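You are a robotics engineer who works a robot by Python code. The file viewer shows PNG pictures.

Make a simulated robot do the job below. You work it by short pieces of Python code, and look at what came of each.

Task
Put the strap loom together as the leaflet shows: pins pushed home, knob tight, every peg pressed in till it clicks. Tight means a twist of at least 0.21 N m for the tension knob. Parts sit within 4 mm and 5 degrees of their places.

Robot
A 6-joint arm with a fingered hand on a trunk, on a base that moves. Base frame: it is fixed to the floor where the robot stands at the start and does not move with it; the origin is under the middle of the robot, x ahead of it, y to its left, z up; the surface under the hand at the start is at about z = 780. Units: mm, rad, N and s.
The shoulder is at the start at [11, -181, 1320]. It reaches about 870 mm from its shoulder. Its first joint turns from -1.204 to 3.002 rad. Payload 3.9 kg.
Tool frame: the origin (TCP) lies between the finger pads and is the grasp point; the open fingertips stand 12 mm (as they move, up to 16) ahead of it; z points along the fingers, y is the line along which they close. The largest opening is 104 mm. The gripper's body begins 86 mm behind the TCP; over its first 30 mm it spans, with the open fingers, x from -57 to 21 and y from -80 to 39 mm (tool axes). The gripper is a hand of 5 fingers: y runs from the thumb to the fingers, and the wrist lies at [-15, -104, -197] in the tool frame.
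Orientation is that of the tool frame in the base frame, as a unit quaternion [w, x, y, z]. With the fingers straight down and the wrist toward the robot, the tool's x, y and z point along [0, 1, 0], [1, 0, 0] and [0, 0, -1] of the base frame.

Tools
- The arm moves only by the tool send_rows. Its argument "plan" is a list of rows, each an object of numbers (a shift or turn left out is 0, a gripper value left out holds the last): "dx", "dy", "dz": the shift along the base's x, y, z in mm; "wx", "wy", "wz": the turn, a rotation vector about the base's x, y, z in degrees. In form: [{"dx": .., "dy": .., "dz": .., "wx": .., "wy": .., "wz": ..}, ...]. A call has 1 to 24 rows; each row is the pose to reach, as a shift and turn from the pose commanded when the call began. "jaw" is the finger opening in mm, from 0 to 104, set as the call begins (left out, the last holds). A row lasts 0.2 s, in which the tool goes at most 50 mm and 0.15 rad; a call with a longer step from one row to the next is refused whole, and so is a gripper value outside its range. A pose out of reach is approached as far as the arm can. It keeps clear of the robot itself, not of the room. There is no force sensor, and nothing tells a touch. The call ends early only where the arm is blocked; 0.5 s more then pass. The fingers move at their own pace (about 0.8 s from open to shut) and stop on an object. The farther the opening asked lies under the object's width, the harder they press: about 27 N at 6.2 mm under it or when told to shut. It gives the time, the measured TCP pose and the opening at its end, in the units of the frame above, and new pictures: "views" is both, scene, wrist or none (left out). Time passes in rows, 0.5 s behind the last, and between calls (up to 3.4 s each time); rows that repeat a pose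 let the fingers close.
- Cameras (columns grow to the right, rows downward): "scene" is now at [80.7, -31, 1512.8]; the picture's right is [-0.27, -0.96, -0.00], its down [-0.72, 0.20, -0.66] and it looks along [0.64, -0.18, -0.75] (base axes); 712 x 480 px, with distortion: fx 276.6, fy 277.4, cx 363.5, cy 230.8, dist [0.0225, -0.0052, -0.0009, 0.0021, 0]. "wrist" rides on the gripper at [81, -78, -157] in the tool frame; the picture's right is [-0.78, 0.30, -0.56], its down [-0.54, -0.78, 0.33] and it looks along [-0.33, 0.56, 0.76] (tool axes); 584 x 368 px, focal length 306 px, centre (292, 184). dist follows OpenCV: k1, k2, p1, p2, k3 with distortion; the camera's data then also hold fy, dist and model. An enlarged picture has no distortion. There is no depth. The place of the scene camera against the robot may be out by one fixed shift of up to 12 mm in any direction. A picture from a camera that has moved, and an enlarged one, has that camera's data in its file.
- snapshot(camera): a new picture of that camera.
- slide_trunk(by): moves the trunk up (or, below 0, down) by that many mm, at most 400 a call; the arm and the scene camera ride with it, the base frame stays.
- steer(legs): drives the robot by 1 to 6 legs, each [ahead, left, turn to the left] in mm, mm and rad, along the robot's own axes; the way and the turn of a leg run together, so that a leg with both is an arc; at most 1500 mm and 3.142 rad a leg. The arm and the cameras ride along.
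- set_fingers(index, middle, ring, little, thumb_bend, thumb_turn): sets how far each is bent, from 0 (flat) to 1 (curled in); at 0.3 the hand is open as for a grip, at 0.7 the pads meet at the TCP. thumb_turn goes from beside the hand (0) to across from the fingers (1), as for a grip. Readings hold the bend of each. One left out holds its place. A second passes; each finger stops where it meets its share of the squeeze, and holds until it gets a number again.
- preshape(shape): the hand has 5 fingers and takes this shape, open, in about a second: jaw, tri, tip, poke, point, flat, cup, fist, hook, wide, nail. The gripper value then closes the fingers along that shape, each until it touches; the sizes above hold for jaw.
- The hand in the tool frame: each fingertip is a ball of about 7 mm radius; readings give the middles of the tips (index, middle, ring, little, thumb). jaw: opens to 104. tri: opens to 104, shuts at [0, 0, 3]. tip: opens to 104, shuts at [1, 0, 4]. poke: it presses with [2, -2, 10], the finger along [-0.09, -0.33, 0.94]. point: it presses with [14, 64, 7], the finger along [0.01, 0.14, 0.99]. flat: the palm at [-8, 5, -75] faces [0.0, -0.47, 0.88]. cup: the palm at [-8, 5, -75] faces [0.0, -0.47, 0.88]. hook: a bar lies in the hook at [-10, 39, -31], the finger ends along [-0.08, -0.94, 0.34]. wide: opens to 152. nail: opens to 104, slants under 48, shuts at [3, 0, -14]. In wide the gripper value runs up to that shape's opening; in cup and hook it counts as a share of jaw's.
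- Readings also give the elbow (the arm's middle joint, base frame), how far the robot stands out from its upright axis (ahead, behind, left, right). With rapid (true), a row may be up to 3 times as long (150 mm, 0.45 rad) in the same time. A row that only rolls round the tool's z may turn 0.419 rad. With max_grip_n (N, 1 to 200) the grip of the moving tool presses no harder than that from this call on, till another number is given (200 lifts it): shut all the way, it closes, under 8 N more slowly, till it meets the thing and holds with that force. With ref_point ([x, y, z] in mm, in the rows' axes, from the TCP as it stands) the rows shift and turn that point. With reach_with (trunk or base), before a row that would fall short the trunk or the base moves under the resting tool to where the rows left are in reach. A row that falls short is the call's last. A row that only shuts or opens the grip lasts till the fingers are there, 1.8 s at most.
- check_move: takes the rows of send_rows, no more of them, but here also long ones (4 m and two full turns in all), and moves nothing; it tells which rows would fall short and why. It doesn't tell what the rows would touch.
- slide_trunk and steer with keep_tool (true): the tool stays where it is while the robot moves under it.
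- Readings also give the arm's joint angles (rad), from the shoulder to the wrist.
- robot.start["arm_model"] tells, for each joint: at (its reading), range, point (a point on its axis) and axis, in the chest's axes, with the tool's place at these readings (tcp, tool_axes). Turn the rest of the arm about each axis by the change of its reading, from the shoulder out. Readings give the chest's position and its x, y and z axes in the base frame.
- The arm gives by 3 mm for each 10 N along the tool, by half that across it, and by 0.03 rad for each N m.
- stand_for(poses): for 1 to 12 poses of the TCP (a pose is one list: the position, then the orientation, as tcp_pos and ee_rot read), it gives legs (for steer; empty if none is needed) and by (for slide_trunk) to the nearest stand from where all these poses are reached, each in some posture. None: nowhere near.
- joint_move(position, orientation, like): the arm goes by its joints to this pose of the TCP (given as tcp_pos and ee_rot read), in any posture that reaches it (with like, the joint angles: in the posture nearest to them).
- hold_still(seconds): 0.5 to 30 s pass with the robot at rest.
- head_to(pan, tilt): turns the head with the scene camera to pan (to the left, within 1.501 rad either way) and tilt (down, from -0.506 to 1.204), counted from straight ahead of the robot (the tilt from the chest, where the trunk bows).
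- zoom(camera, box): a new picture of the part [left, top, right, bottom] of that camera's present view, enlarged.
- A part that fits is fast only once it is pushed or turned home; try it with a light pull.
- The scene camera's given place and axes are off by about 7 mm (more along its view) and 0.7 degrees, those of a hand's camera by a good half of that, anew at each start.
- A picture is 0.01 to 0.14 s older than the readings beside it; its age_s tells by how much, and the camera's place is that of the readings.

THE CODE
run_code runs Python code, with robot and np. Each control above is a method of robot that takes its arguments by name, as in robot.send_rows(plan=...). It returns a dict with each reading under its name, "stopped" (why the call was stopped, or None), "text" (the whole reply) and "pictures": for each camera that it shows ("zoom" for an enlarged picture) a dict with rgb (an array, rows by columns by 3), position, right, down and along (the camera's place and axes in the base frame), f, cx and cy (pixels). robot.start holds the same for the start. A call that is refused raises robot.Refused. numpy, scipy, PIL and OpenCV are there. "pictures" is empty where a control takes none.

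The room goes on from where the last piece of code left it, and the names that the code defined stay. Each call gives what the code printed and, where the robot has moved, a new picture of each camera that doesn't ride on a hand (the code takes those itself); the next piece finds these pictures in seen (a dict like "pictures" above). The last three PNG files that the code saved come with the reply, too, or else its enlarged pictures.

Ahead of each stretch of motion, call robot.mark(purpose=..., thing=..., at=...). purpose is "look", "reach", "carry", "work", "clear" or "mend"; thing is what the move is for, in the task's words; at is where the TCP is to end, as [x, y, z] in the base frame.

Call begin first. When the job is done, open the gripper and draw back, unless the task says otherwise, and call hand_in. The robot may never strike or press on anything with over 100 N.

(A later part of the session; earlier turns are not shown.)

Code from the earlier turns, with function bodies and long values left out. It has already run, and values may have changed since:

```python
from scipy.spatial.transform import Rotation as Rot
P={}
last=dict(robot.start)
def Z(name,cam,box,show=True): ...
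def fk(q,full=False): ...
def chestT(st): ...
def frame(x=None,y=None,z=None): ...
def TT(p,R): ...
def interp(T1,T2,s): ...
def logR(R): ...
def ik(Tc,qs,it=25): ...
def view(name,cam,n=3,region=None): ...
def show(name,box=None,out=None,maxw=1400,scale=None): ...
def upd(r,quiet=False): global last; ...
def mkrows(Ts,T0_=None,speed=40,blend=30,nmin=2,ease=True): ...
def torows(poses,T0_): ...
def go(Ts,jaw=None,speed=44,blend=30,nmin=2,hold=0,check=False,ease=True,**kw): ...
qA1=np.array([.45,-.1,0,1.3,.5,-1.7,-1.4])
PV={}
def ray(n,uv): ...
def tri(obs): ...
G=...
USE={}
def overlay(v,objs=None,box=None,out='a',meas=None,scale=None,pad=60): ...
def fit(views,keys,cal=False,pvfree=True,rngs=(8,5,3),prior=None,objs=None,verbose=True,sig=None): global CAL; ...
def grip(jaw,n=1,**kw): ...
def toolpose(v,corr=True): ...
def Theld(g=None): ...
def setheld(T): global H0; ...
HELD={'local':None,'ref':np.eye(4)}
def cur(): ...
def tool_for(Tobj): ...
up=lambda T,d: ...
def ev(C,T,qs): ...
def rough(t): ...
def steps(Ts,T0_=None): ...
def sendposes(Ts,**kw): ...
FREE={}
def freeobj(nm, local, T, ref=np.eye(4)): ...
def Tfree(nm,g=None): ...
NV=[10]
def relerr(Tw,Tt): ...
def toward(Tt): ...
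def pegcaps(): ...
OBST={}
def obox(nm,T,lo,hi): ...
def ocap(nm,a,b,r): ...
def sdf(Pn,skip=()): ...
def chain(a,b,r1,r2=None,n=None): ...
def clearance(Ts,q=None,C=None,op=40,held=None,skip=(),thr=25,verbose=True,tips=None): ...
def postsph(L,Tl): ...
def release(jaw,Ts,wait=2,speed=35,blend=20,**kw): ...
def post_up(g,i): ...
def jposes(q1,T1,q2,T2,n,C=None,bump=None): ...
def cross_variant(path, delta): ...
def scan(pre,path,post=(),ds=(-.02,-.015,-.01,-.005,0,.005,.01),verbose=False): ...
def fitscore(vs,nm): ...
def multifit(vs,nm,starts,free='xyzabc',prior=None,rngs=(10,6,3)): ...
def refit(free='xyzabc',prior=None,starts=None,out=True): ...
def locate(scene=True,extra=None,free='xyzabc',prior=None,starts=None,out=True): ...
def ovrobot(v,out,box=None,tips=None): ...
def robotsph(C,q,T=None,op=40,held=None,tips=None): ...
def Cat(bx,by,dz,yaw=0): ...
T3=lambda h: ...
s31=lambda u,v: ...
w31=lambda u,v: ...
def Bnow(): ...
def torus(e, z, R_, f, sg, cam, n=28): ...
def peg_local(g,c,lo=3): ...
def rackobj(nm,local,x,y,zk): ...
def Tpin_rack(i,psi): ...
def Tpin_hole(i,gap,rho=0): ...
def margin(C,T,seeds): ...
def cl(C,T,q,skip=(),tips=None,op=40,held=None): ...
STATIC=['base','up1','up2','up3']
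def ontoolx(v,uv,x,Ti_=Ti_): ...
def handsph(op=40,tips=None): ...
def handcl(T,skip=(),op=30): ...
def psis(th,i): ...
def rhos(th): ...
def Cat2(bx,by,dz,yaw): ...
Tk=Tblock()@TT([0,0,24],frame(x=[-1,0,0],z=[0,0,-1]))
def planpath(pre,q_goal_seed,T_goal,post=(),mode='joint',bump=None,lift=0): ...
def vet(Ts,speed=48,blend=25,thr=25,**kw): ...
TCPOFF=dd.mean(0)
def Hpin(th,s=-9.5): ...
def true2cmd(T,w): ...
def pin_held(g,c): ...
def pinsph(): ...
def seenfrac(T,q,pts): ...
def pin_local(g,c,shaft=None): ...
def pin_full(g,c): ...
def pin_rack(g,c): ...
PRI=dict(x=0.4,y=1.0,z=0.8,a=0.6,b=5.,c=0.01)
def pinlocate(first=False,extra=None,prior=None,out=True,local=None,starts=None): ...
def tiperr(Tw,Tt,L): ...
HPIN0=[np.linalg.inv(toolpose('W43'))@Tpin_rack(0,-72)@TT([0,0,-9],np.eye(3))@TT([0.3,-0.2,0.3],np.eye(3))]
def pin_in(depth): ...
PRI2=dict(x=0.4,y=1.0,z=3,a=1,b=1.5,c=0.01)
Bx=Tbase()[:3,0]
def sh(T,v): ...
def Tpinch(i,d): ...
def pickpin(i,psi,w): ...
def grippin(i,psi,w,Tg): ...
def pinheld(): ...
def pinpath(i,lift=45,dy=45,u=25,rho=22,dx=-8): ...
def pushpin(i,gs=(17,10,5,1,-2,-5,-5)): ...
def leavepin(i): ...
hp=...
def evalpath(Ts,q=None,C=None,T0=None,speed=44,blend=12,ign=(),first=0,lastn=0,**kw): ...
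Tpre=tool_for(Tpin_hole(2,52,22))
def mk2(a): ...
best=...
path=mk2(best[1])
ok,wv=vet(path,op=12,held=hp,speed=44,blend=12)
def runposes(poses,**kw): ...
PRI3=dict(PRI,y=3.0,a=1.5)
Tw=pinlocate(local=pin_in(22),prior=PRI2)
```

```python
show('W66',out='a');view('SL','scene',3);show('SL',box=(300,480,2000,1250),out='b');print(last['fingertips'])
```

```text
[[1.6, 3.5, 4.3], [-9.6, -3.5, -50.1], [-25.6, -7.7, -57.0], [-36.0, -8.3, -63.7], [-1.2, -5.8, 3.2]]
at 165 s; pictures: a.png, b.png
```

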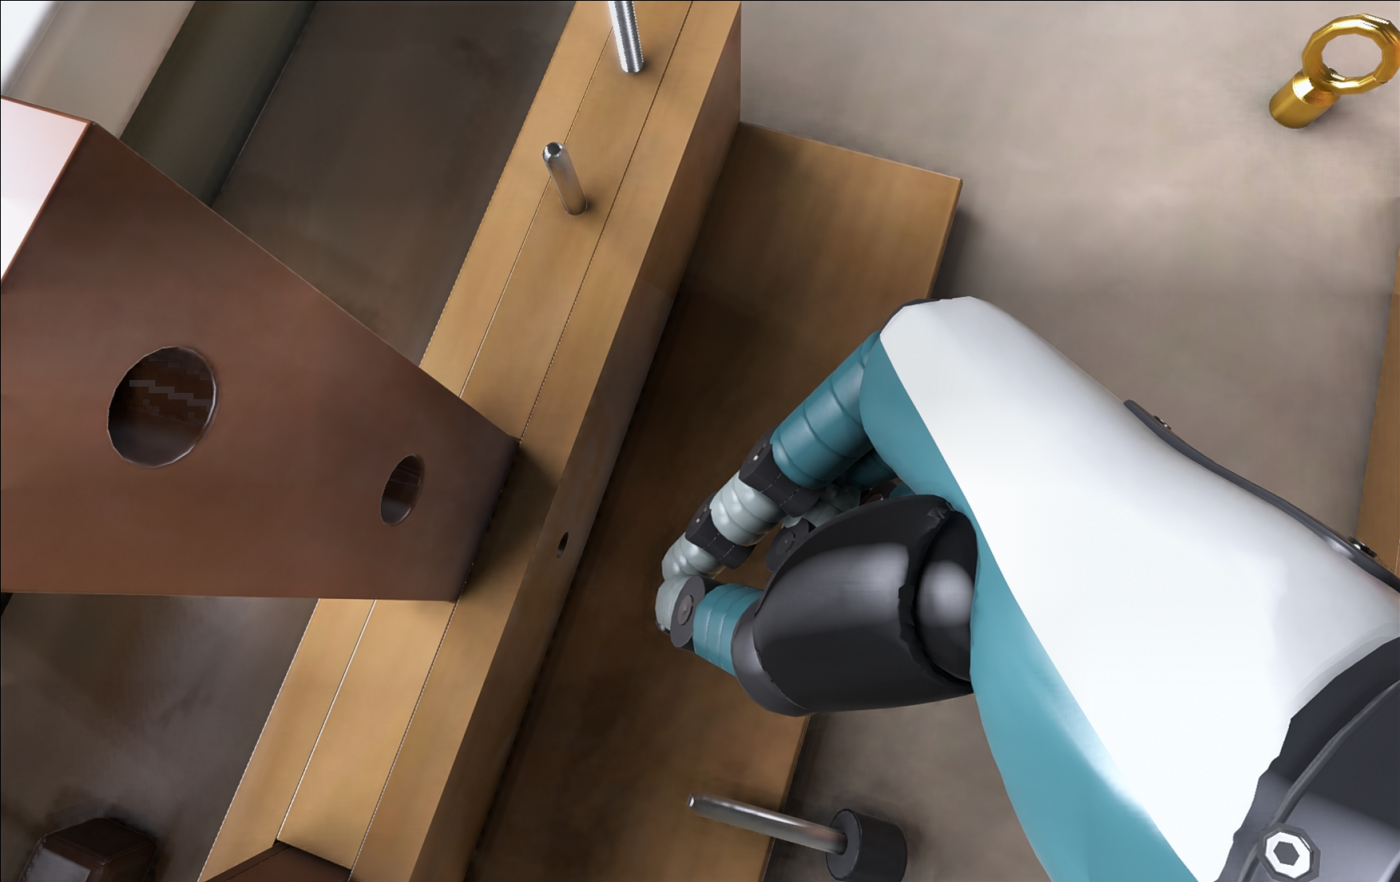

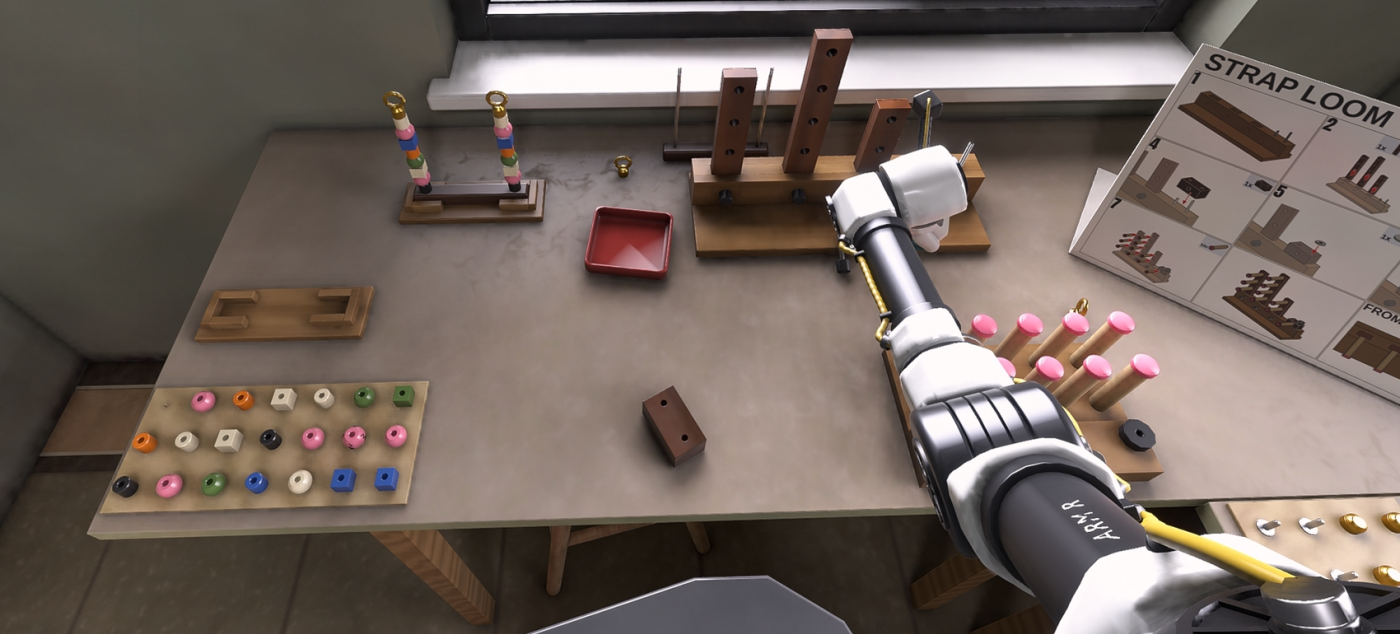

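```python
view('WP','wrist',6,(275,300,400,368));PV['WP']=PV['W66'].copy();show('WP',out='a',scale=1.6)
view('SP','scene',6,(380,200,520,290));USE['SP']=STATIC;fit(['SP'],[],rngs=(6,4,3));show('SP',out='b',scale=1.6)
print(P['WP']['rgb'].shape,P['SP']['rgb'].shape)
```

```text
SP 341 med 0.28 in 0.93 [ 0.2   -0.337 -0.151 -0.03  -0.012 -0.031]
(409, 751, 3) (539, 832, 3)
at 165 s; pictures: a.png, b.png
```

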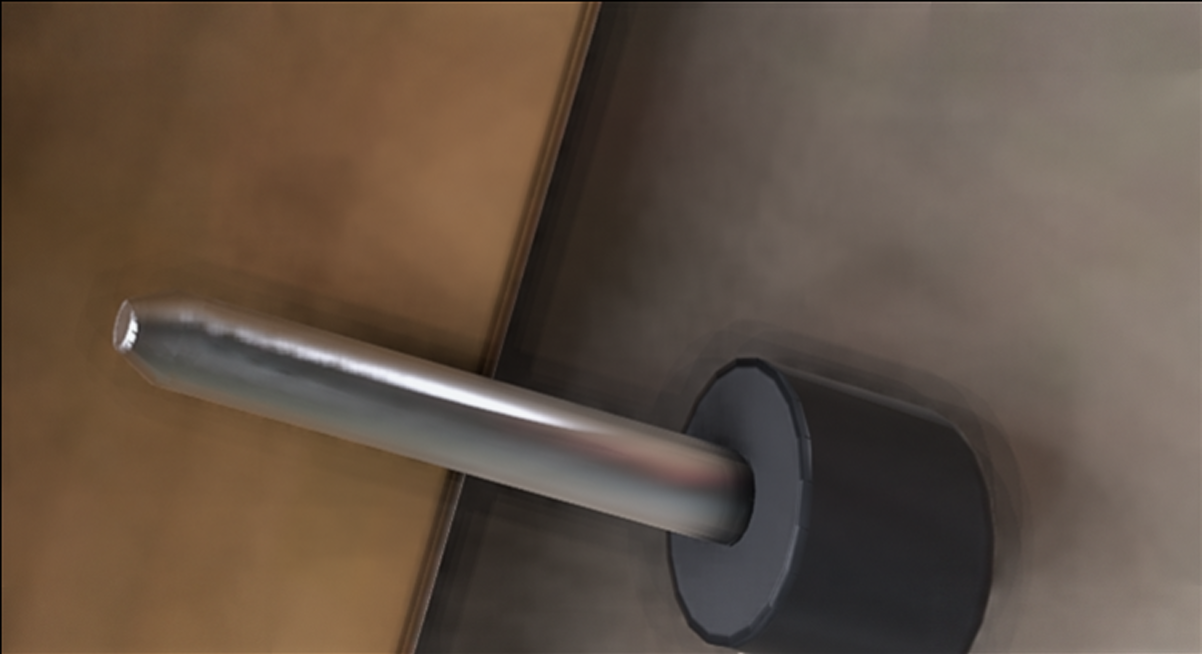

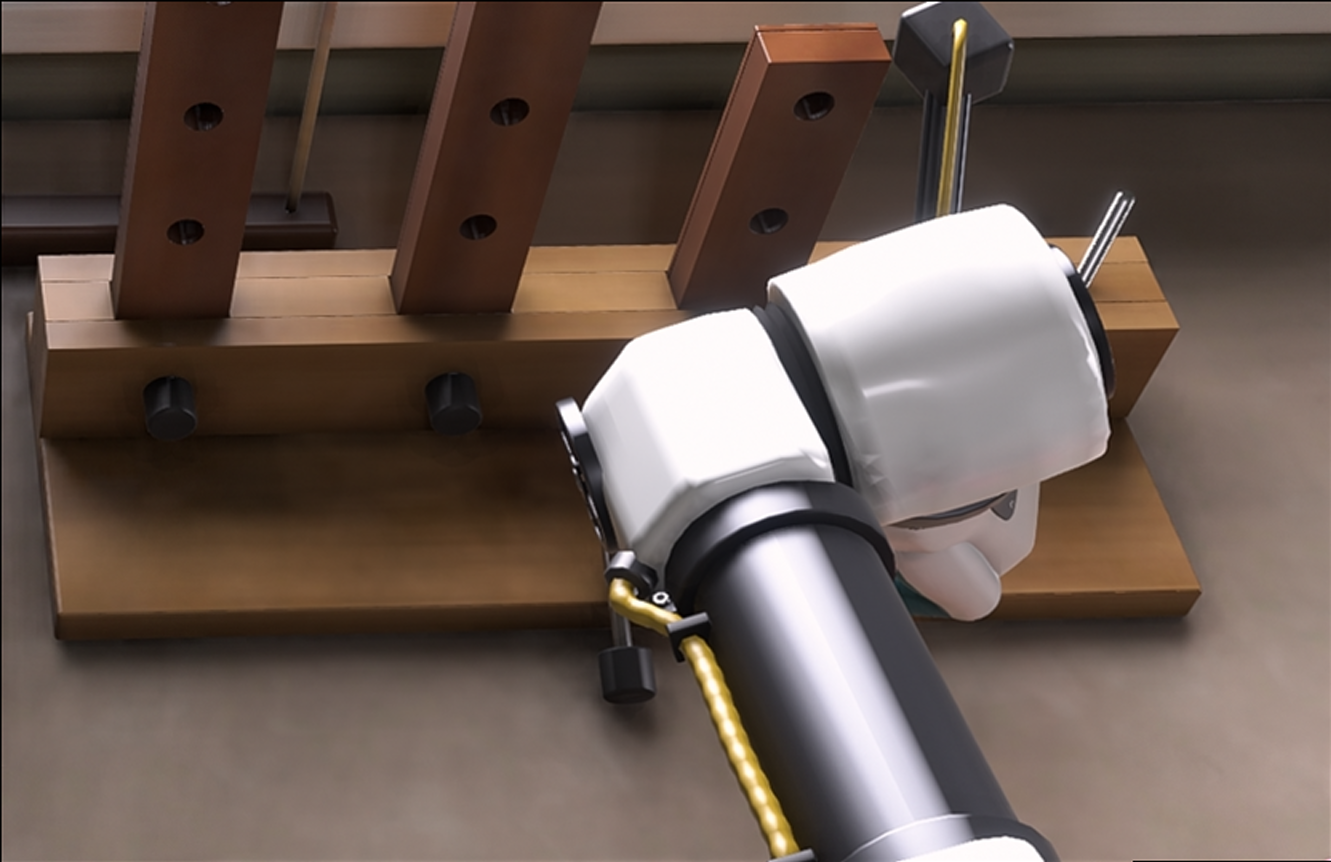

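```python
hc,res_=tri([('WP',np.array([830,520])/1.6),('SP',np.array([627,674])/1.6)]);print(hc,res_)
o,d=ray('WP',np.array([125,326])/1.6)
# tip: on this ray at 53.8 from head centre
b=(o-hc)@d;disc=b*b-((o-hc)@(o-hc)-53.8**2);print(disc)
cands=[o+d*(-b+s*np.sqrt(max(disc,0))) for s in(-1,1)];print(cands)
tip=cands[0];ax=(tip-hc)/np.linalg.norm(tip-hc)
T0=TT(hc,frame(x=[0,0,1],z=ax))
ks=freeobj('fall',pin_full,T0,TT([0,0,8],np.eye(3)));USE['WP']=['fall'];USE['SP']=STATIC+['fall']
b=multifit(['WP','SP'],'fall',[(0,0,0,0,bb,0) for bb in(0,5,-5,10,-10)],'xyzab',rngs=(14,10,6,3));print(b)
fit(['WP','SP'],ks[:5],rngs=(4,3),pvfree=False)
Tf=Tfree('fall');print(Tf.round(3),'pitch',np.degrees(np.arcsin(Tf[2,2])),'yaw',np.degrees(np.arctan2(Tf[1,2],Tf[0,2])))
overlay('WP',out='a');overlay('SP',['fall'],out='b')
```

```text
[ 710.851 -303.148  790.87 ] [0.14, 0.14]
358.40439839829924
[array([ 761.256, -306.197,  809.43 ]), array([ 761.121, -297.163,  772.66 ])]
(np.float64(77.60491613772032), [1.6360764984907405, 0.17503780692159834, 0.8979889284198029, -0.26509619226961784, -0.42213239996093127, 0.0])
fall_x=1.77(0.37) fall_y=0.24(0.10) fall_z=0.99(0.25) fall_a=-0.26(0.12) fall_b=-0.29(0.35)
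  WP 100 med 0.44 in 0.92 [ 0.378  0.53   0.068 -0.01  -0.118 -0.023]
  SP 342 med 0.28 in 0.92 [ 0.2   -0.337 -0.151 -0.03  -0.012 -0.031]
[[  -0.34    -0.065    0.938  718.665]
 [   0.021   -0.998   -0.061 -303.895]
 [   0.94    -0.002    0.34   795.592]
 [   0.       0.       0.       1.   ]] pitch 19.895069774628954 yaw -3.732632869531118
a box (10, 128, 681, 409) scale 2.086
b box (314, 263, 471, 496) scale 4.000
at 165 s; pictures: a.png, b.png
```

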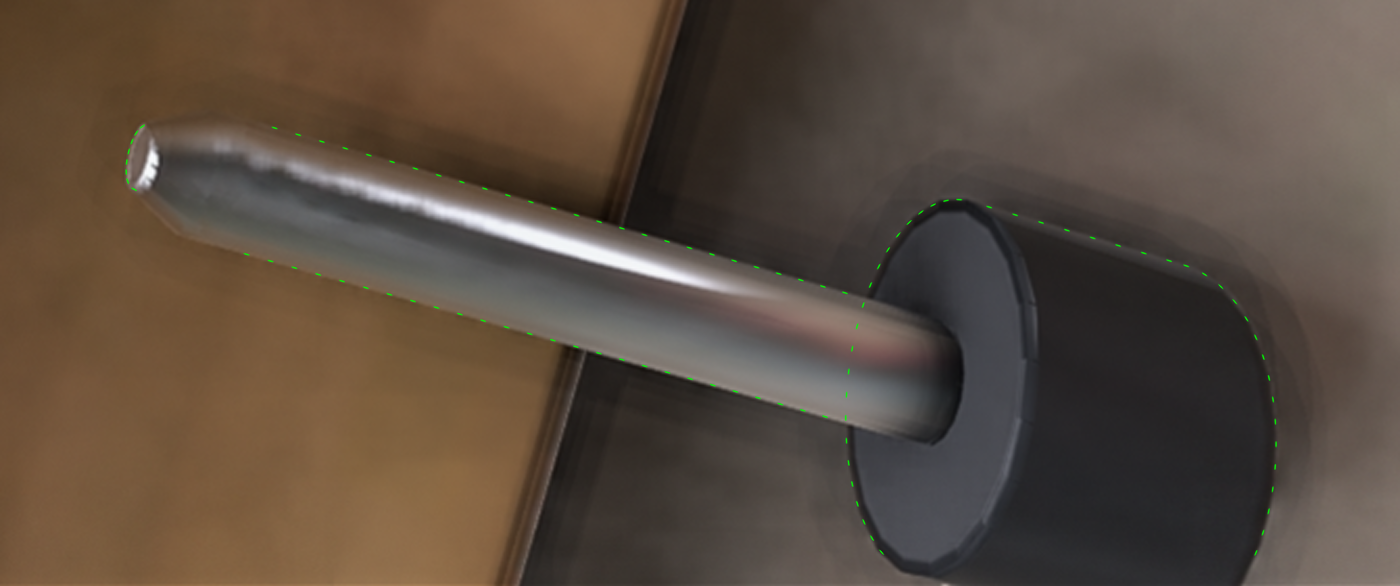

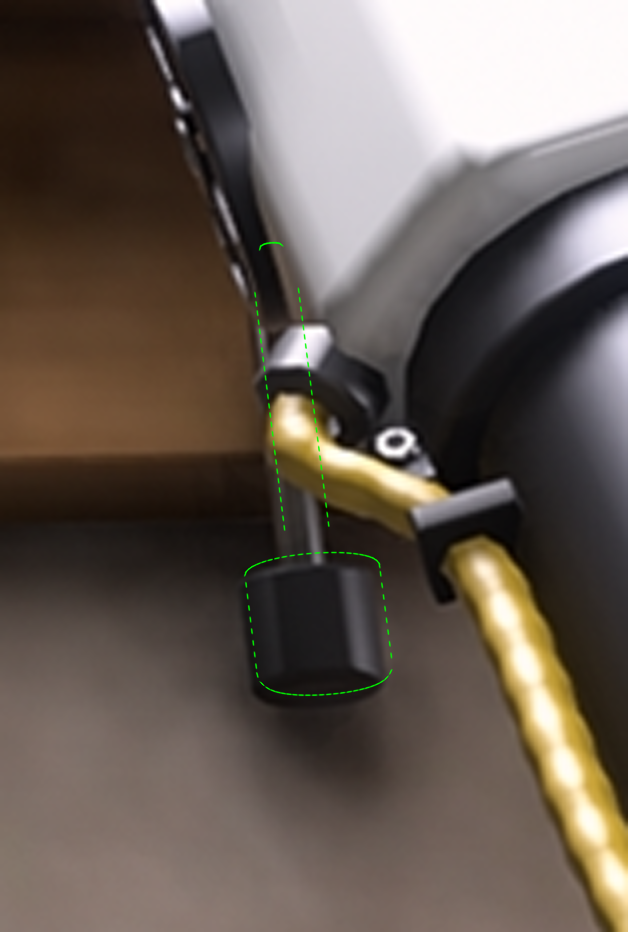

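```python
for v,nm in(('W65z','fW65'),('W57z','fW57'),('W46z','fW46')):
    ks_=FREE[nm][2];old=[G[k] for k in ks_]
    sd=fit([v],ks_[:5],pvfree=False,rngs=(5,4,3),objs=[nm],prior={k:(0,10) for k in ks_},verbose=False)
    H=np.linalg.inv(toolpose(v[:-1]))@Tfree(nm);ft=np.array(P[v]['state']['fingertips']);pc=(ft[0]+ft[4])/2
    print(v,np.round([G[k] for k in ks_],2),sd[:5].round(2),'pinch centre in pin frame',(np.linalg.inv(H)@np.r_[np.array([.7,0,3.7])+TCPOFF,1])[:3].round(2),pc)
    G.update(zip(ks_,old))
print(TCPOFF)
```

```text
W65z [ 3.84 -4.49 -1.03 -1.25 -2.27  0.  ] [1.3  0.56 0.24 0.31 0.68] pinch centre in pin frame [ -3.54   3.76 -10.04] [ 0.25 -3.5   3.35]
W57z [ 5.11 -3.19 -0.49 -1.74 -2.15  0.  ] [0.91 0.41 0.17 0.25 0.49] pinch centre in pin frame [-4.98  3.23 -9.19] [ 1.05 -1.45  3.35]
W46z [ 8.7  -3.48 -1.33 -1.69 -4.44  0.  ] [1.1  0.49 0.19 0.28 0.55] pinch centre in pin frame [-8.14  2.54 -7.32] [ 0.8 -1.   3.7]
[-0.301 -0.081 -0.562]
at 165 s; pictures: none, as the robot has not moved
```

```python
ks=FREE['fall'][2];G.update({ks[0]:0.})
fit(['WP'],ks[1:5],rngs=(5,4,3),pvfree=False);Tf=Tfree('fall');print(Tf.round(3),(Tf@[0,0,-8,1]).round(2));overlay('SP',['fall'],out='a')
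for th in(68,72,76,80):
    H_=Hpin(th,-8.0);Tg=Tf@np.linalg.inv(H_);Ti=Tpin_hole(2,-2,22)@np.linalg.inv(H_)
    print(th);clearance([Tg],op=34,thr=30);clearance([Ti],op=12,thr=30)
```

```text
fall_y=-0.13(0.04) fall_z=-0.11(0.04) fall_a=0.25(0.09) fall_b=-1.51(0.22)
  WP 101 med 0.65 in 0.68 [ 0.378  0.53   0.068 -0.01  -0.118 -0.023]
[[  -0.32    -0.056    0.946  718.322]
 [   0.019   -0.998   -0.053 -303.433]
 [   0.947    0.001    0.32   793.393]
 [   0.       0.       0.       1.   ]] [ 710.75 -303.01  790.83    1.  ]
a box (313, 266, 470, 499) scale 4.000
68
ikerr 36.1 q end [-1.01  0.09  0.03 -0.83  0.41  1.02] min [-1.01  0.09  0.03 -0.83  0.41  1.02] max [-1.01  0.09  0.03 -0.83  0.41  1.02] 
  close: {('hand', 'table'): (2, 0), ('hand', 'foot'): (19, 0)}
ikerr 70.0 q end [-1.15  0.61  0.26 -1.34  1.05  1.32] min [-1.15  0.61  0.26 -1.34  1.05  1.32] max [-1.15  0.61  0.26 -1.34  1.05  1.32] 
  close: {('hand', 'table'): (29, 0), ('hand', 'beam'): (-2, 0), ('hand', 'foot'): (13, 0), ('hand', 'post3'): (11, 0)}
72
ikerr 31.3 q end [-1.01  0.13  0.03 -0.85  0.45  1.03] min [-1.01  0.13  0.03 -0.85  0.45  1.03] max [-1.01  0.13  0.03 -0.85  0.45  1.03] 
  close: {('hand', 'table'): (2, 0), ('hand', 'foot'): (19, 0)}
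ikerr 122.2 q end [-1.15  0.7   0.22 -1.31  1.12  1.26] min [-1.15  0.7   0.22 -1.31  1.12  1.26] max [-1.15  0.7   0.22 -1.31  1.12  1.26] 
  close: {('hand', 'table'): (29, 0), ('hand', 'beam'): (-2, 0), ('hand', 'foot'): (13, 0), ('hand', 'post3'): (11, 0)}
76
ikerr 27.9 q end [-1.03  0.17  0.03 -0.89  0.48  1.05] min [-1.03  0.17  0.03 -0.89  0.48  1.05] max [-1.03  0.17  0.03 -0.89  0.48  1.05] 
  close: {('hand', 'table'): (2, 0), ('hand', 'foot'): (19, 0)}
ikerr 93.5 q end [-1.15  0.79  0.03 -1.34  1.23  1.11] min [-1.15  0.79  0.03 -1.34  1.23  1.11] max [-1.15  0.79  0.03 -1.34  1.23  1.11] 
  close: {('hand', 'table'): (29, 0), ('hand', 'beam'): (-2, 0), ('hand', 'foot'): (13, 0), ('hand', 'post3'): (11, 0)}
80
ikerr 13.3 q end [-1.15  0.23  0.21 -1.08  0.47  1.26] min [-1.15  0.23  0.21 -1.08  0.47  1.26] max [-1.15  0.23  0.21 -1.08  0.47  1.26] 
  close: {('hand', 'table'): (2, 0), ('hand', 'foot'): (19, 0)}
ikerr 221.7 q end [-1.15  0.86  0.03 -1.3   1.3   0.99] min [-1.15  0.86  0.03 -1.3   1.3   0.99] max [-1.15  0.86  0.03 -1.3   1.3   0.99] 
  close: {('hand', 'table'): (29, 0), ('hand', 'beam'): (-3, 0), ('hand', 'foot'): (13, 0), ('hand', 'post3'): (11, 0)}
at 165 s; pictures: a.png
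```

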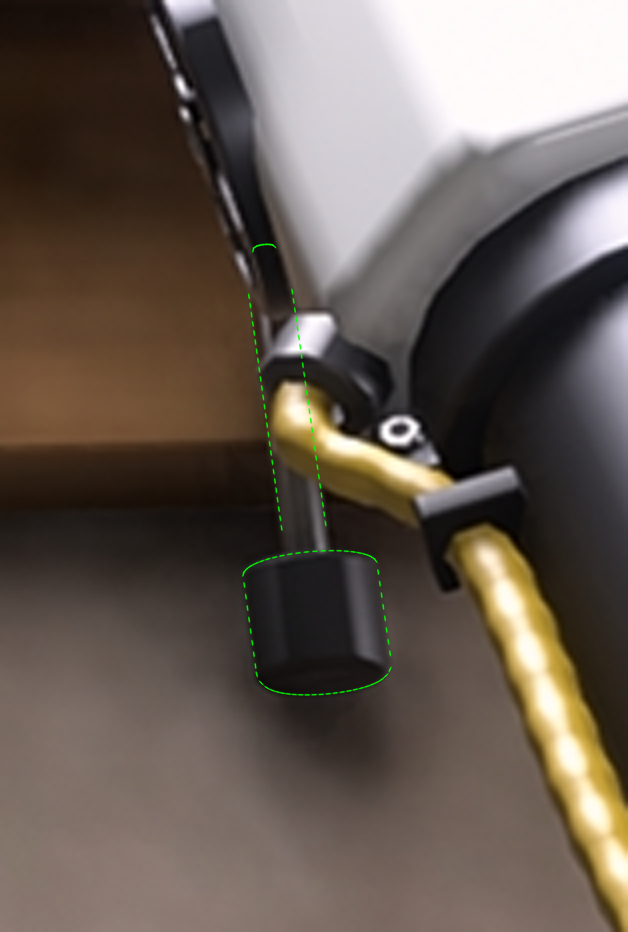

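```python
am=robot.start['arm_model']
T0=TT(np.array(am['tcp'],float),Rot.from_matrix(np.array(am['tool_axes']).T).as_matrix())
Tm=chestT(last)@fk(np.array(last['joint angles']));print((Tm[:3,3]-cur()[:3,3]).round(2),np.degrees(logR(Tm[:3,:3]@cur()[:3,:3].T)).round(2))
import types,dis
def usedglobals():
    out={}
    def walk(co,f):
        for ins in dis.get_instructions(co):
            if ins.opname=='LOAD_GLOBAL' and ins.argval in globals() and not callable(globals()[ins.argval]) and not isinstance(globals()[ins.argval],types.ModuleType): out.setdefault(ins.argval,set()).add(f)
        for c in co.co_consts:
            if isinstance(c,types.CodeType): walk(c,f)
    for k,f in list(globals().items()):
        if isinstance(f,types.FunctionType): walk(f.__code__,k)
    return out
UG=usedglobals();print({k:sorted(v)[:3] for k,v in UG.items()})
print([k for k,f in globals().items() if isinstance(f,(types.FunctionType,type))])
for th in(68,72,76):
    H_=Hpin(th,-8.0);Tg=Tf@np.linalg.inv(H_);Ti=Tpin_hole(2,-2,22)@np.linalg.inv(H_)
    print(th);clearance([Tg],op=34,thr=30);clearance([Ti],op=12,thr=30)
```

```text
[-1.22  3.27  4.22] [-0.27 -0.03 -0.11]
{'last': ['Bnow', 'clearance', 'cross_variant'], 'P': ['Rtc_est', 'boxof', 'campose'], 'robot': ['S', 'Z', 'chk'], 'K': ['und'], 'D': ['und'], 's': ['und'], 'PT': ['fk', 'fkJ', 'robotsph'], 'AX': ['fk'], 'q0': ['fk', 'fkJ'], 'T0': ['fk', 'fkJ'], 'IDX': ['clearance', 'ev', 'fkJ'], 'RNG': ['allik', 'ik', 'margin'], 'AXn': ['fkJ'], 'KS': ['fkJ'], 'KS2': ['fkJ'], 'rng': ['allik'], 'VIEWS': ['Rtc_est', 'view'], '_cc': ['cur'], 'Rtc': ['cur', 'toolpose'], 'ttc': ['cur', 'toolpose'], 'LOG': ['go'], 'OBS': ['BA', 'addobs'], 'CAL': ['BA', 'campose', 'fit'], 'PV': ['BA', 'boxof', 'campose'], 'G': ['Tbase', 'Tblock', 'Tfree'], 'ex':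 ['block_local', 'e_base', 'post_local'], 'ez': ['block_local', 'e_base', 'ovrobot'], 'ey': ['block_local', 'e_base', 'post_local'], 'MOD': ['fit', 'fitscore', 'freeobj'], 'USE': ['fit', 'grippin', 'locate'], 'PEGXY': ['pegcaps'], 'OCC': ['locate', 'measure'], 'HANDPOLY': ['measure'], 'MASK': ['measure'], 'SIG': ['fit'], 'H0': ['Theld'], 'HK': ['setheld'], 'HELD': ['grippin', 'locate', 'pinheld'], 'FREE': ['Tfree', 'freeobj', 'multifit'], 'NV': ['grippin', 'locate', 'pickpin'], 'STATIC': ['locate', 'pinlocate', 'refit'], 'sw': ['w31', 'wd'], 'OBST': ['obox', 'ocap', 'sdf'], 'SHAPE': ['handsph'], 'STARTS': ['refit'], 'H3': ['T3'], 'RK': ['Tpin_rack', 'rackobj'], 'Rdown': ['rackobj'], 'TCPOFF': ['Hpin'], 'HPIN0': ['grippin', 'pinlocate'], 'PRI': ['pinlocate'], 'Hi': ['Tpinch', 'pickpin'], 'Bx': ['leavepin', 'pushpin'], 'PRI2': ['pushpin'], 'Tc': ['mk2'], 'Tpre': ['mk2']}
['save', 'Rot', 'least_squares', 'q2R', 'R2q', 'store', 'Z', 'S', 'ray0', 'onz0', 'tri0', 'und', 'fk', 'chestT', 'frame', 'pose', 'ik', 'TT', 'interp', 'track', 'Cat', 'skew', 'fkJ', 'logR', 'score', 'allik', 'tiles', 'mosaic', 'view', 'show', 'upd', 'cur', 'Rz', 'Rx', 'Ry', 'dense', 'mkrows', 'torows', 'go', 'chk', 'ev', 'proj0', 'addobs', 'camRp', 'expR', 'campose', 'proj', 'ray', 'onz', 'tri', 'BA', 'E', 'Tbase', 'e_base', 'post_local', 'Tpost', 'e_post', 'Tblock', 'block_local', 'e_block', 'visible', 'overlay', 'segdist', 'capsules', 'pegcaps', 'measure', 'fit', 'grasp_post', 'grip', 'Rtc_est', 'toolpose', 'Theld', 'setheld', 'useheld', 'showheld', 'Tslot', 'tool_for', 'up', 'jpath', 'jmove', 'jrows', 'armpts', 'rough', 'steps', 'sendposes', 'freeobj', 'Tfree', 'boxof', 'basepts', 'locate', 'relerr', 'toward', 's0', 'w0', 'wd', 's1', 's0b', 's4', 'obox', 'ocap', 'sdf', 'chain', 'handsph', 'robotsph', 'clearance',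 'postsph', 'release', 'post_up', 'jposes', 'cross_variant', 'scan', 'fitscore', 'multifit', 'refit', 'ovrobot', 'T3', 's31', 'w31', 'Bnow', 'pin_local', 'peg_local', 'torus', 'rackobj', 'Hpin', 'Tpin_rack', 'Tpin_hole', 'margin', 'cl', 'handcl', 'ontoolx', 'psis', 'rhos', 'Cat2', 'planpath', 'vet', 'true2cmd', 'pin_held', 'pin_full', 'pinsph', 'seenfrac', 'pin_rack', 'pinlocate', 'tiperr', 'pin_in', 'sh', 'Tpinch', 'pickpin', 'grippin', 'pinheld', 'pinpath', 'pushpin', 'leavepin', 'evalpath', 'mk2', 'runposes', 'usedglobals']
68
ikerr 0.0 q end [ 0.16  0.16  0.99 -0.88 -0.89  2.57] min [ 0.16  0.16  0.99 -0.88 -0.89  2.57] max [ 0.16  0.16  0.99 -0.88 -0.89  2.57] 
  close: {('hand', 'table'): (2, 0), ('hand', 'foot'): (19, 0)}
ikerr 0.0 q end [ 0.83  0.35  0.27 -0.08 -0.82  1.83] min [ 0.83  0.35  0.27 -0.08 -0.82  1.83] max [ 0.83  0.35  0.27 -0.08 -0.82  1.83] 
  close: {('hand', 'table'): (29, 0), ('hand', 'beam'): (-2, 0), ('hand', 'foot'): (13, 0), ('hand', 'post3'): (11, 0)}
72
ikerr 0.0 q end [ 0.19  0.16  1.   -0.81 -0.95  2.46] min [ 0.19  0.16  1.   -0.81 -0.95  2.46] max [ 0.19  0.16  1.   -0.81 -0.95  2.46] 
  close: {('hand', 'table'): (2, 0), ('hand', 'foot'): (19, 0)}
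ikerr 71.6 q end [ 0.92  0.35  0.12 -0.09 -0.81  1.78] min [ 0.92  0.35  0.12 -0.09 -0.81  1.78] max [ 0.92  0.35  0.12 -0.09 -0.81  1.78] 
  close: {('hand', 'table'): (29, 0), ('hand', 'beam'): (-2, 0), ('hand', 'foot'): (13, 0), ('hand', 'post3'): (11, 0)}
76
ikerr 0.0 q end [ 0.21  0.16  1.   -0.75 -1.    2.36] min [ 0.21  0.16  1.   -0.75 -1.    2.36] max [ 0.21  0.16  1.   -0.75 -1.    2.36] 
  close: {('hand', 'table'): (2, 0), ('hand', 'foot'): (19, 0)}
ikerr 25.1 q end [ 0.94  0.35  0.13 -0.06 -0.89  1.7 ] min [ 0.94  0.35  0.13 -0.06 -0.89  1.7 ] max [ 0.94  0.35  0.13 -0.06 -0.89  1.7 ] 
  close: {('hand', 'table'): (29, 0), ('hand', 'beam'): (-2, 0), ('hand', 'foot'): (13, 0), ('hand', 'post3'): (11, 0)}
at 165 s; pictures: none, as the robot has not moved
```

```python
Hs=handsph(34);m=Hs[:,2]<-22
for th in(60,63,66,68):
    H_=Hpin(th,-8.0);Tg=Tf@np.linalg.inv(H_);z=(Hs[:,:3]@Tg[:3,:3].T+Tg[:3,3])[:,2]-Hs[:,3]-780.4
    print(th,'spare fingers',z[m].min().round(1),'tips',z[~m].min().round(1))
    for rho in(15,22,30):
        Ti=Tpin_hole(2,-3,rho)@np.linalg.inv(H_);q_,e_=ik(np.linalg.inv(chestT(last))@Ti,last['joint angles'],80);print('   ',rho,q_.round(2),round(e_,1),handcl(Ti,skip=('beam',),op=12))
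```

```text
60 spare fingers -2.9 tips 2.8
    15 [ 0.61  0.32  0.    0.57 -0.28 -0.84  2.07] 0.0 (10, 'post3')
    22 [ 0.62  0.35  0.    0.6  -0.07 -0.85  1.97] 0.0 (10, 'post3')
    30 [ 0.64  0.4   0.    0.58  0.15 -0.85  1.86] 0.0 (10, 'post3')
63 spare fingers 0.3 tips 2.8
    15 [ 0.67  0.32  0.    0.5  -0.26 -0.85  2.02] 0.0 (10, 'post3')
    22 [ 0.67  0.36  0.    0.52 -0.06 -0.86  1.92] 0.0 (10, 'post3')
    30 [ 0.71  0.4   0.    0.47  0.16 -0.85  1.8 ] 0.0 (10, 'post3')
66 spare fingers 3.4 tips 2.8
    15 [ 0.74  0.32  0.    0.4  -0.26 -0.85  1.97] 0.0 (10, 'post3')
    22 [ 0.75  0.35  0.    0.4  -0.06 -0.85  1.86] 0.0 (10, 'post3')
    30 [ 0.87  0.39  0.    0.2   0.14 -0.77  1.71] 1.3 (10, 'post3')
68 spare fingers 5.5 tips 2.8
    15 [ 0.81  0.32  0.    0.28 -0.27 -0.82  1.95] 0.1 (10, 'post3')
    22 [ 0.86  0.35  0.    0.2  -0.09 -0.79  1.83] 0.3 (10, 'post3')
    30 [ 0.78  0.4   0.    0.38  0.16 -0.89  1.71] 5.9 (10, 'post3')
at 165 s; pictures: none, as the robot has not moved
```

```python
print(Tk.round(2),qA1,Bnow() if Bnow.__code__.co_argcount==0 else None);print(chestT(last).round(3));print(Cat2(144.1,26.6,30,0.2).round(3))
H72=Hpin(72,-8.0);Tg=Tf@np.linalg.inv(H72);Ti=Tpin_hole(2,-3,22)@np.linalg.inv(H72)
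for dz in(30,0,-20,-40,-70,-100):
    C=Cat2(144.1,26.6,dz,0.2);print(dz)
    print('  pick ',ev(C,Tg,[.19,.16,0,1,-.8,-.95,2.46]));print('  ins  ',ev(C,Ti,[.6,.35,0,.8,-.07,-.9,1.9]));print('  block',ev(C,Tk,qA1));print('  block+',ev(C,up(Tk,100),qA1))
```

```text
[[ -0.91  -0.42   0.   517.09]
 [ -0.42   0.91   0.   -54.3 ]
 [  0.     0.    -1.   804.44]
 [  0.     0.     0.     1.  ]] [ 0.45 -0.1   0.    1.3   0.5  -1.7  -1.4 ] [[  0.981  -0.197   0.    144.   ]
 [  0.197   0.981   0.     26.3  ]
 [  0.      0.      1.      0.   ]
 [  0.      0.      0.      1.   ]]
[[   0.98    -0.196    0.002  121.2  ]
 [   0.196    0.98    -0.003   15.3  ]
 [  -0.001    0.003    1.    1349.3  ]
 [   0.       0.       0.       1.   ]]
[[   0.98    -0.199    0.005  117.936]
 [   0.199    0.98     0.001   19.766]
 [  -0.005    0.       1.    1349.   ]
 [   0.       0.       0.       1.   ]]
30
  pick  [0.2, 0.16, 0.98, -0.8, -0.94, 2.46] e0 sv0.34 elbow [ 293. -181. 1036.] fore [ 562. -159.  895.] wrist [ 585. -191.  942.]
  ins   [0.92, 0.35, 0.13, -0.06, -0.82, 1.75] e22 sv0.02 elbow [ 474. -205. 1186.] fore [ 724. -263. 1022.] wrist [ 721. -323. 1038.]
  block [0.11, 0.07, 1.6, 0.72, -1.82, -1.67] e0 sv0.50 elbow [ 261. -155. 1026.] fore [ 559.  -96. 1039.] wrist [ 574. -143. 1002.]
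  block+ [0.13, 0.11, 1.92, 0.86, -2.01, -1.41] e13 sv0.38 elbow [ 269. -168. 1028.] fore [ 545. -103. 1139.] wrist [ 574. -143. 1102.]
0
  pick  [0.17, 0.17, 1.13, -0.74, -1.03, 2.36] e0 sv0.38 elbow [ 284. -185. 1004.] fore [ 567. -156.  895.] wrist [ 585. -191.  942.]
  ins   [0.86, 0.37, 0.33, -0.04, -0.97, 1.74] e0 sv0.07 elbow [ 464. -214. 1142.] fore [ 736. -270. 1017.] wrist [ 731. -329. 1034.]
  block [0.11, 0.08, 1.71, 0.75, -1.89, -1.6] e0 sv0.46 elbow [ 260. -158.  996.] fore [ 555.  -97. 1039.] wrist [ 574. -143. 1002.]
  block+ [0.15, 0.13, 1.99, 0.92, -2.01, -1.32] e30 sv0.36 elbow [ 278. -174. 1001.] fore [ 541. -107. 1139.] wrist [ 575. -144. 1103.]
-20
  pick  [0.16, 0.18, 1.23, -0.7, -1.08, 2.3] e0 sv0.41 elbow [ 281. -188.  982.] fore [ 570. -154.  895.] wrist [ 585. -191.  942.]
  ins   [0.77, 0.39, 0.58, 0.0, -1.12, 1.74] e0 sv0.19 elbow [ 447. -223. 1100.] fore [ 736. -270. 1017.] wrist [ 731. -329. 1034.]
  block [0.11, 0.09, 1.78, 0.78, -1.94, -1.55] e0 sv0.43 elbow [ 261. -161.  975.] fore [ 552.  -99. 1039.] wrist [ 574. -143. 1002.]
  block+ [0.18, 0.15, 2.05, 0.98, -2.01, -1.25] e40 sv0.35 elbow [ 285. -179.  983.] fore [ 538. -110. 1138.] wrist [ 575. -144. 1103.]
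-40
  pick  [0.15, 0.19, 1.31, -0.67, -1.14, 2.25] e0 sv0.43 elbow [ 278. -192.  961.] fore [ 573. -152.  896.] wrist [ 585. -191.  942.]
  ins   [0.73, 0.41, 0.72, 0.03, -1.23, 1.74] e0 sv0.26 elbow [ 439. -230. 1070.] fore [ 736. -270. 1017.] wrist [ 731. -329. 1034.]
  block [0.12, 0.1, 1.85, 0.81, -1.99, -1.49] e0 sv0.41 elbow [ 264. -164.  955.] fore [ 549. -100. 1039.] wrist [ 574. -143. 1002.]
  block+ [0.2, 0.18, 2.1, 1.05, -2.01, -1.17] e49 sv0.34 elbow [ 294. -186.  965.] fore [ 534. -114. 1138.] wrist [ 575. -145. 1104.]
-70
  pick  [0.15, 0.2, 1.44, -0.63, -1.23, 2.18] e0 sv0.46 elbow [ 278. -197.  930.] fore [ 577. -150.  897.] wrist [ 585. -191.  942.]
  ins   [0.7, 0.43, 0.89, 0.06, -1.36, 1.74] e0 sv0.32 elbow [ 433. -239. 1033.] fore [ 736. -270. 1017.] wrist [ 731. -329. 1034.]
  block [0.14, 0.12, 1.95, 0.87, -2.01, -1.4] e14 sv0.37 elbow [ 270. -169.  925.] fore [ 545. -103. 1038.] wrist [ 574. -143. 1002.]
  block+ [0.25, 0.23, 2.17, 1.17, -2.01, -1.04] e57 sv0.32 elbow [ 311. -199.  940.] fore [ 529. -120. 1137.] wrist [ 575. -146. 1105.]
-100
  pick  [0.15, 0.22, 1.56, -0.59, -1.32, 2.12] e0 sv0.48 elbow [ 281. -202.  899.] fore [ 580. -149.  898.] wrist [ 585. -191.  942.]
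  ins   [0.69, 0.47, 1.03, 0.09, -1.47, 1.74] e0 sv0.36 elbow [ 432. -248.  999.] fore [ 736. -270. 1017.] wrist [ 731. -329. 1034.]
  block [0.16, 0.15, 2.05, 0.95, -2.01, -1.29] e31 sv0.34 elbow [ 280. -178.  895.] fore [ 539. -108. 1038.] wrist [ 575. -144. 1003.]
  block+ [0.3, 0.29, 2.24, 1.3, -2.01, -0.91] e59 sv0.31 elbow [ 330. -216.  918.] fore [ 525. -126. 1134.] wrist [ 575. -146. 1105.]
at 165 s; pictures: none, as the robot has not moved
```

```python
Tg=Tf@np.linalg.inv(H72);Tap=up(Tg@TT([0,0,-24],np.eye(3)),0);Tv=up(Tap,55)
Tc=cur();path=[sh(interp(Tc,Tv,0.3),[-8,0,8]),Tv]
ocap('pinF',(Tf@[0,0,-8,1])[:3],(Tf@[0,0,43,1])[:3],9)
ok,wv=vet(path,op=34,speed=35,thr=30)
if ok:
    robot.mark(purpose='mend',thing='third pin',at=[float(v) for v in Tg[:3,3]])
    go(path,jaw=32,speed=35)
    upd(robot.slide_trunk(by=-55))
    NV[0]+=1;w=f'W{NV[0]}';view(w,'wrist',3);USE[w]=STATIC;fit([w],[],rngs=(8,5,3));USE[w]=STATIC+['fall'];overlay(w,out='a')
    print((np.linalg.inv(Tg)@toolpose(w)).round(2))
```

```text
ikerr 0.0 q end [ 0.09  0.18  1.38 -0.68 -1.17  2.24] min [ 0.09  0.18  1.02 -0.68 -1.17  2.05] max [ 0.35  0.37  1.38 -0.07 -1.    2.24] 
  close: {('hand', 'foot'): (18, 0), ('hand', 'pinF'): (25, 0), ('hand', 'cap0'): (26, 4)}
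 rows 5 sv 0.44 dq 0.19 every row is in reach
t 166.6 tcp [691.6, -301.4, 868.6] rot [0.009, 0.948, -0.027, 0.316] open 28.6 q [0.084, 0.168, 0.0, 1.405, -0.682, -1.18, 2.231] stopped None
  off target [-1.54  0.83  0.91] [ 0.13 -0.02 -0.01]
t 167.9 tcp [693.6, -300.5, 814.0] rot [0.009, 0.948, -0.027, 0.316] open 28.6 q [0.089, 0.168, 0.0, 1.414, -0.681, -1.182, 2.231] stopped None

  W67 193 med 0.43 in 0.83 [ 0.004 -0.265 -0.065  0.055 -0.034 -0.048]
a box (0, 0, 974, 1105) scale 0.905
[[  1.    -0.     0.     1.17]
 [  0.     1.    -0.    -1.62]
 [ -0.     0.     1.   -25.39]
 [  0.     0.     0.     1.  ]]
at 168 s; pictures: scene, a.png
```

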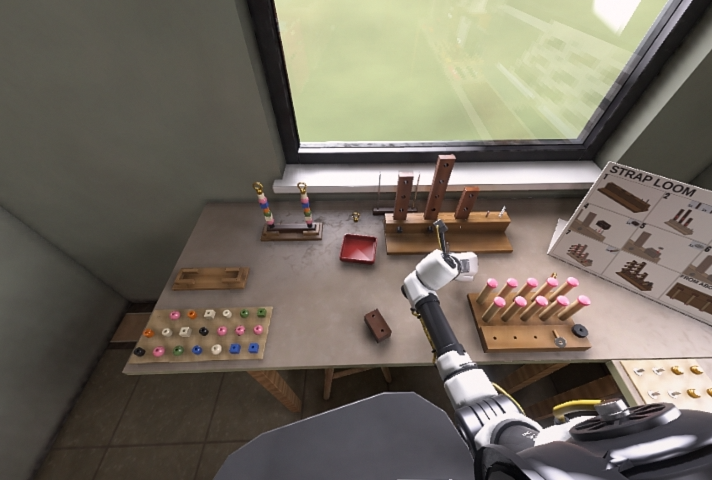

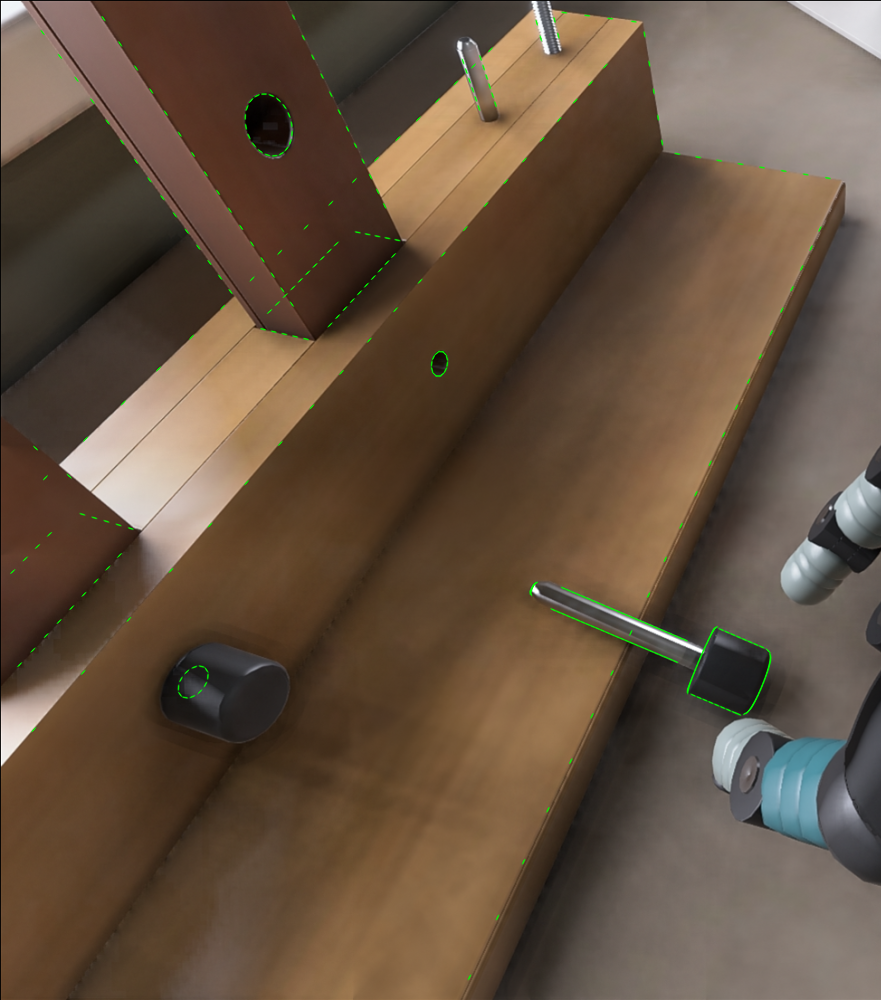

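```python
view(w+'z','wrist',6,(180,195,315,290));PV[w+'z']=PV[w].copy();USE[w+'z']=['fall']
fit(['WP',w+'z'],FREE['fall'][2][:5],rngs=(5,4,3),pvfree=False);Tf=Tfree('fall');print(Tf.round(3),(Tf@[0,0,-8,1]).round(2))
Tg=Tf@np.linalg.inv(H72)
go(true2cmd(up(Tg,0.3),w),speed=12)
NV[0]+=1;w=f'W{NV[0]}';view(w,'wrist',3);USE[w]=STATIC+['fall'];fit([w],[],rngs=(8,5,3))
print((np.linalg.inv(Tg)@toolpose(w)).round(2),last['fingertips']);Z('a','wrist',(220,190,365,282))
```

```text
fall_x=-0.05(0.07) fall_y=-0.22(0.03) fall_z=-0.18(0.03) fall_a=0.03(0.06) fall_b=-1.10(0.15)
  WP 101 med 0.77 in 0.63 [ 0.378  0.53   0.068 -0.01  -0.118 -0.023]
  W67z 114 med 0.58 in 0.82 [ 0.004 -0.265 -0.065  0.055 -0.034 -0.048]
[[  -0.326   -0.06     0.943  718.263]
 [   0.02    -0.998   -0.056 -303.37 ]
 [   0.945    0.       0.327  793.378]
 [   0.       0.       0.       1.   ]] [ 710.72 -302.92  790.76    1.  ]
t 169.0 tcp [706.6, -303.3, 792.3] rot [0.012, 0.947, -0.026, 0.32] open 28.8 q [0.136, 0.166, 0.0, 1.272, -0.723, -1.103, 2.297] stopped None
  off target [-0.04 -0.15 -0.59] [-0.26 -0.17  0.17]

  W68 275 med 0.43 in 0.80 [ 0.011 -0.351  0.358 -0.085 -0.001  0.04 ]
[[ 1.    0.01  0.    0.14]
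 [-0.01  1.    0.    0.46]
 [-0.   -0.    1.   -0.18]
 [ 0.    0.    0.    1.  ]] [[0.0, 23.9, 3.9], [-7.5, -3.5, -47.2], [-24.6, -6.4, -55.1], [-36.5, -7.5, -61.6], [0.1, -23.9, 3.7]]
at 169 s; pictures: scene, a.png
```

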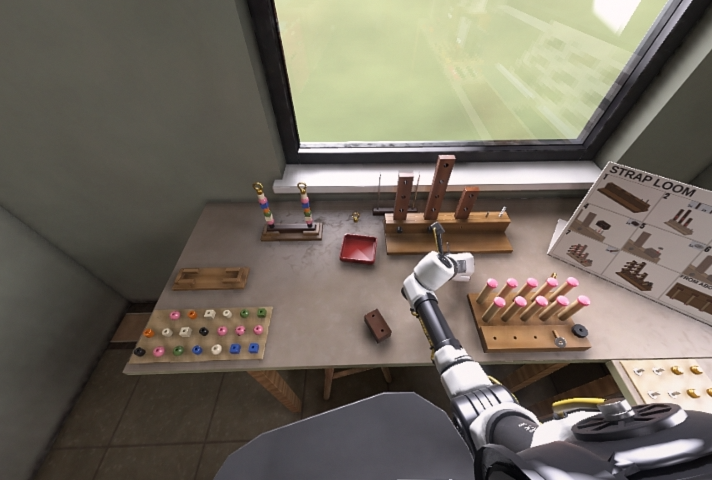

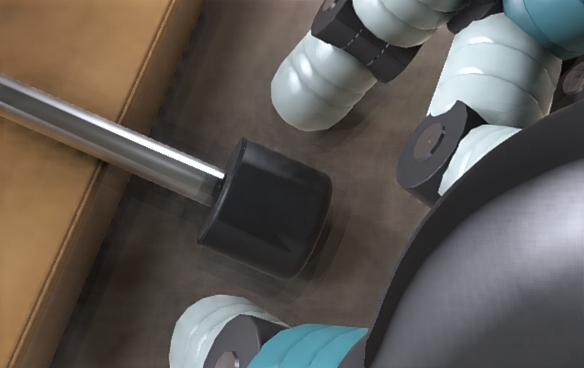

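```python
grip(0,max_grip_n=14)
HPIN0[0]=np.linalg.inv(toolpose(w))@Tf@TT([0,0,-9],np.eye(3));setheld(HPIN0[0])
PRI3=dict(PRI,y=3.0,a=2.5)
Tw=pinlocate(prior=PRI3,starts=[(0,y,0,a,0,0) for y in(0,1.5,-1.5) for a in(0,-2,2)]);overlay(HELD['w'],out='a');print(Tw.round(3))
OBST.pop('pinF',None);hp=np.concatenate(pinheld())
Tc=cur();Tpre=tool_for(Tpin_hole(2,51,22));path=[sh(Tc,[-2,0,14]),sh(interp(Tc,Tpre,0.5),[-8,0,18]),sh(Tpre,-6*Bx),Tpre]
vet(path,op=12,held=hp,speed=25,blend=12)
```

```text
t 170.0 tcp [706.2, -303.3, 792.1] rot [0.011, 0.947, -0.025, 0.32] open 8.6 q [0.136, 0.166, 0.0, 1.272, -0.721, -1.101, 2.297] stopped None
[[1.1, 11.9, 5.1], [-7.5, -3.5, -47.2], [-24.6, -6.4, -55.1], [-36.5, -7.5, -61.6], [0.9, -17.3, 3.7]] [0.64, 0.93, 0.95, 0.96, 0.65, 1.0]

  W69 159 med 0.41 in 0.81 [ 0.074 -0.224  0.294 -0.06  -0.03  -0.021]
in hand change [ 0.18 -1.08  0.1  -1.98 -3.53  0.  ] score 42
a box (152, 10, 851, 458) scale 2.003
[[  -0.268   -0.093    0.959  718.193]
 [   0.013   -0.996   -0.093 -302.487]
 [   0.963   -0.012    0.268  792.852]
 [   0.       0.       0.       1.   ]]
ikerr 0.0 q end [ 0.38  0.46  1.19  0.11 -1.29  1.85] min [ 0.14  0.18  1.19 -0.7  -1.3   1.85] max [ 0.38  0.46  1.39  0.11 -1.11  2.28] 
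  close: {('hand', 'table'): (10, 0), ('hand', 'foot'): (13, 7), ('held', 'table'): (9, 0), ('held', 'foot'): (7, 0), ('held', 'beam'): (4, 8), ('held', 'post3'): (18, 8)}
 rows 9 sv 0.42 dq 0.14 every row is in reach
at 170 s; pictures: scene, a.png
```

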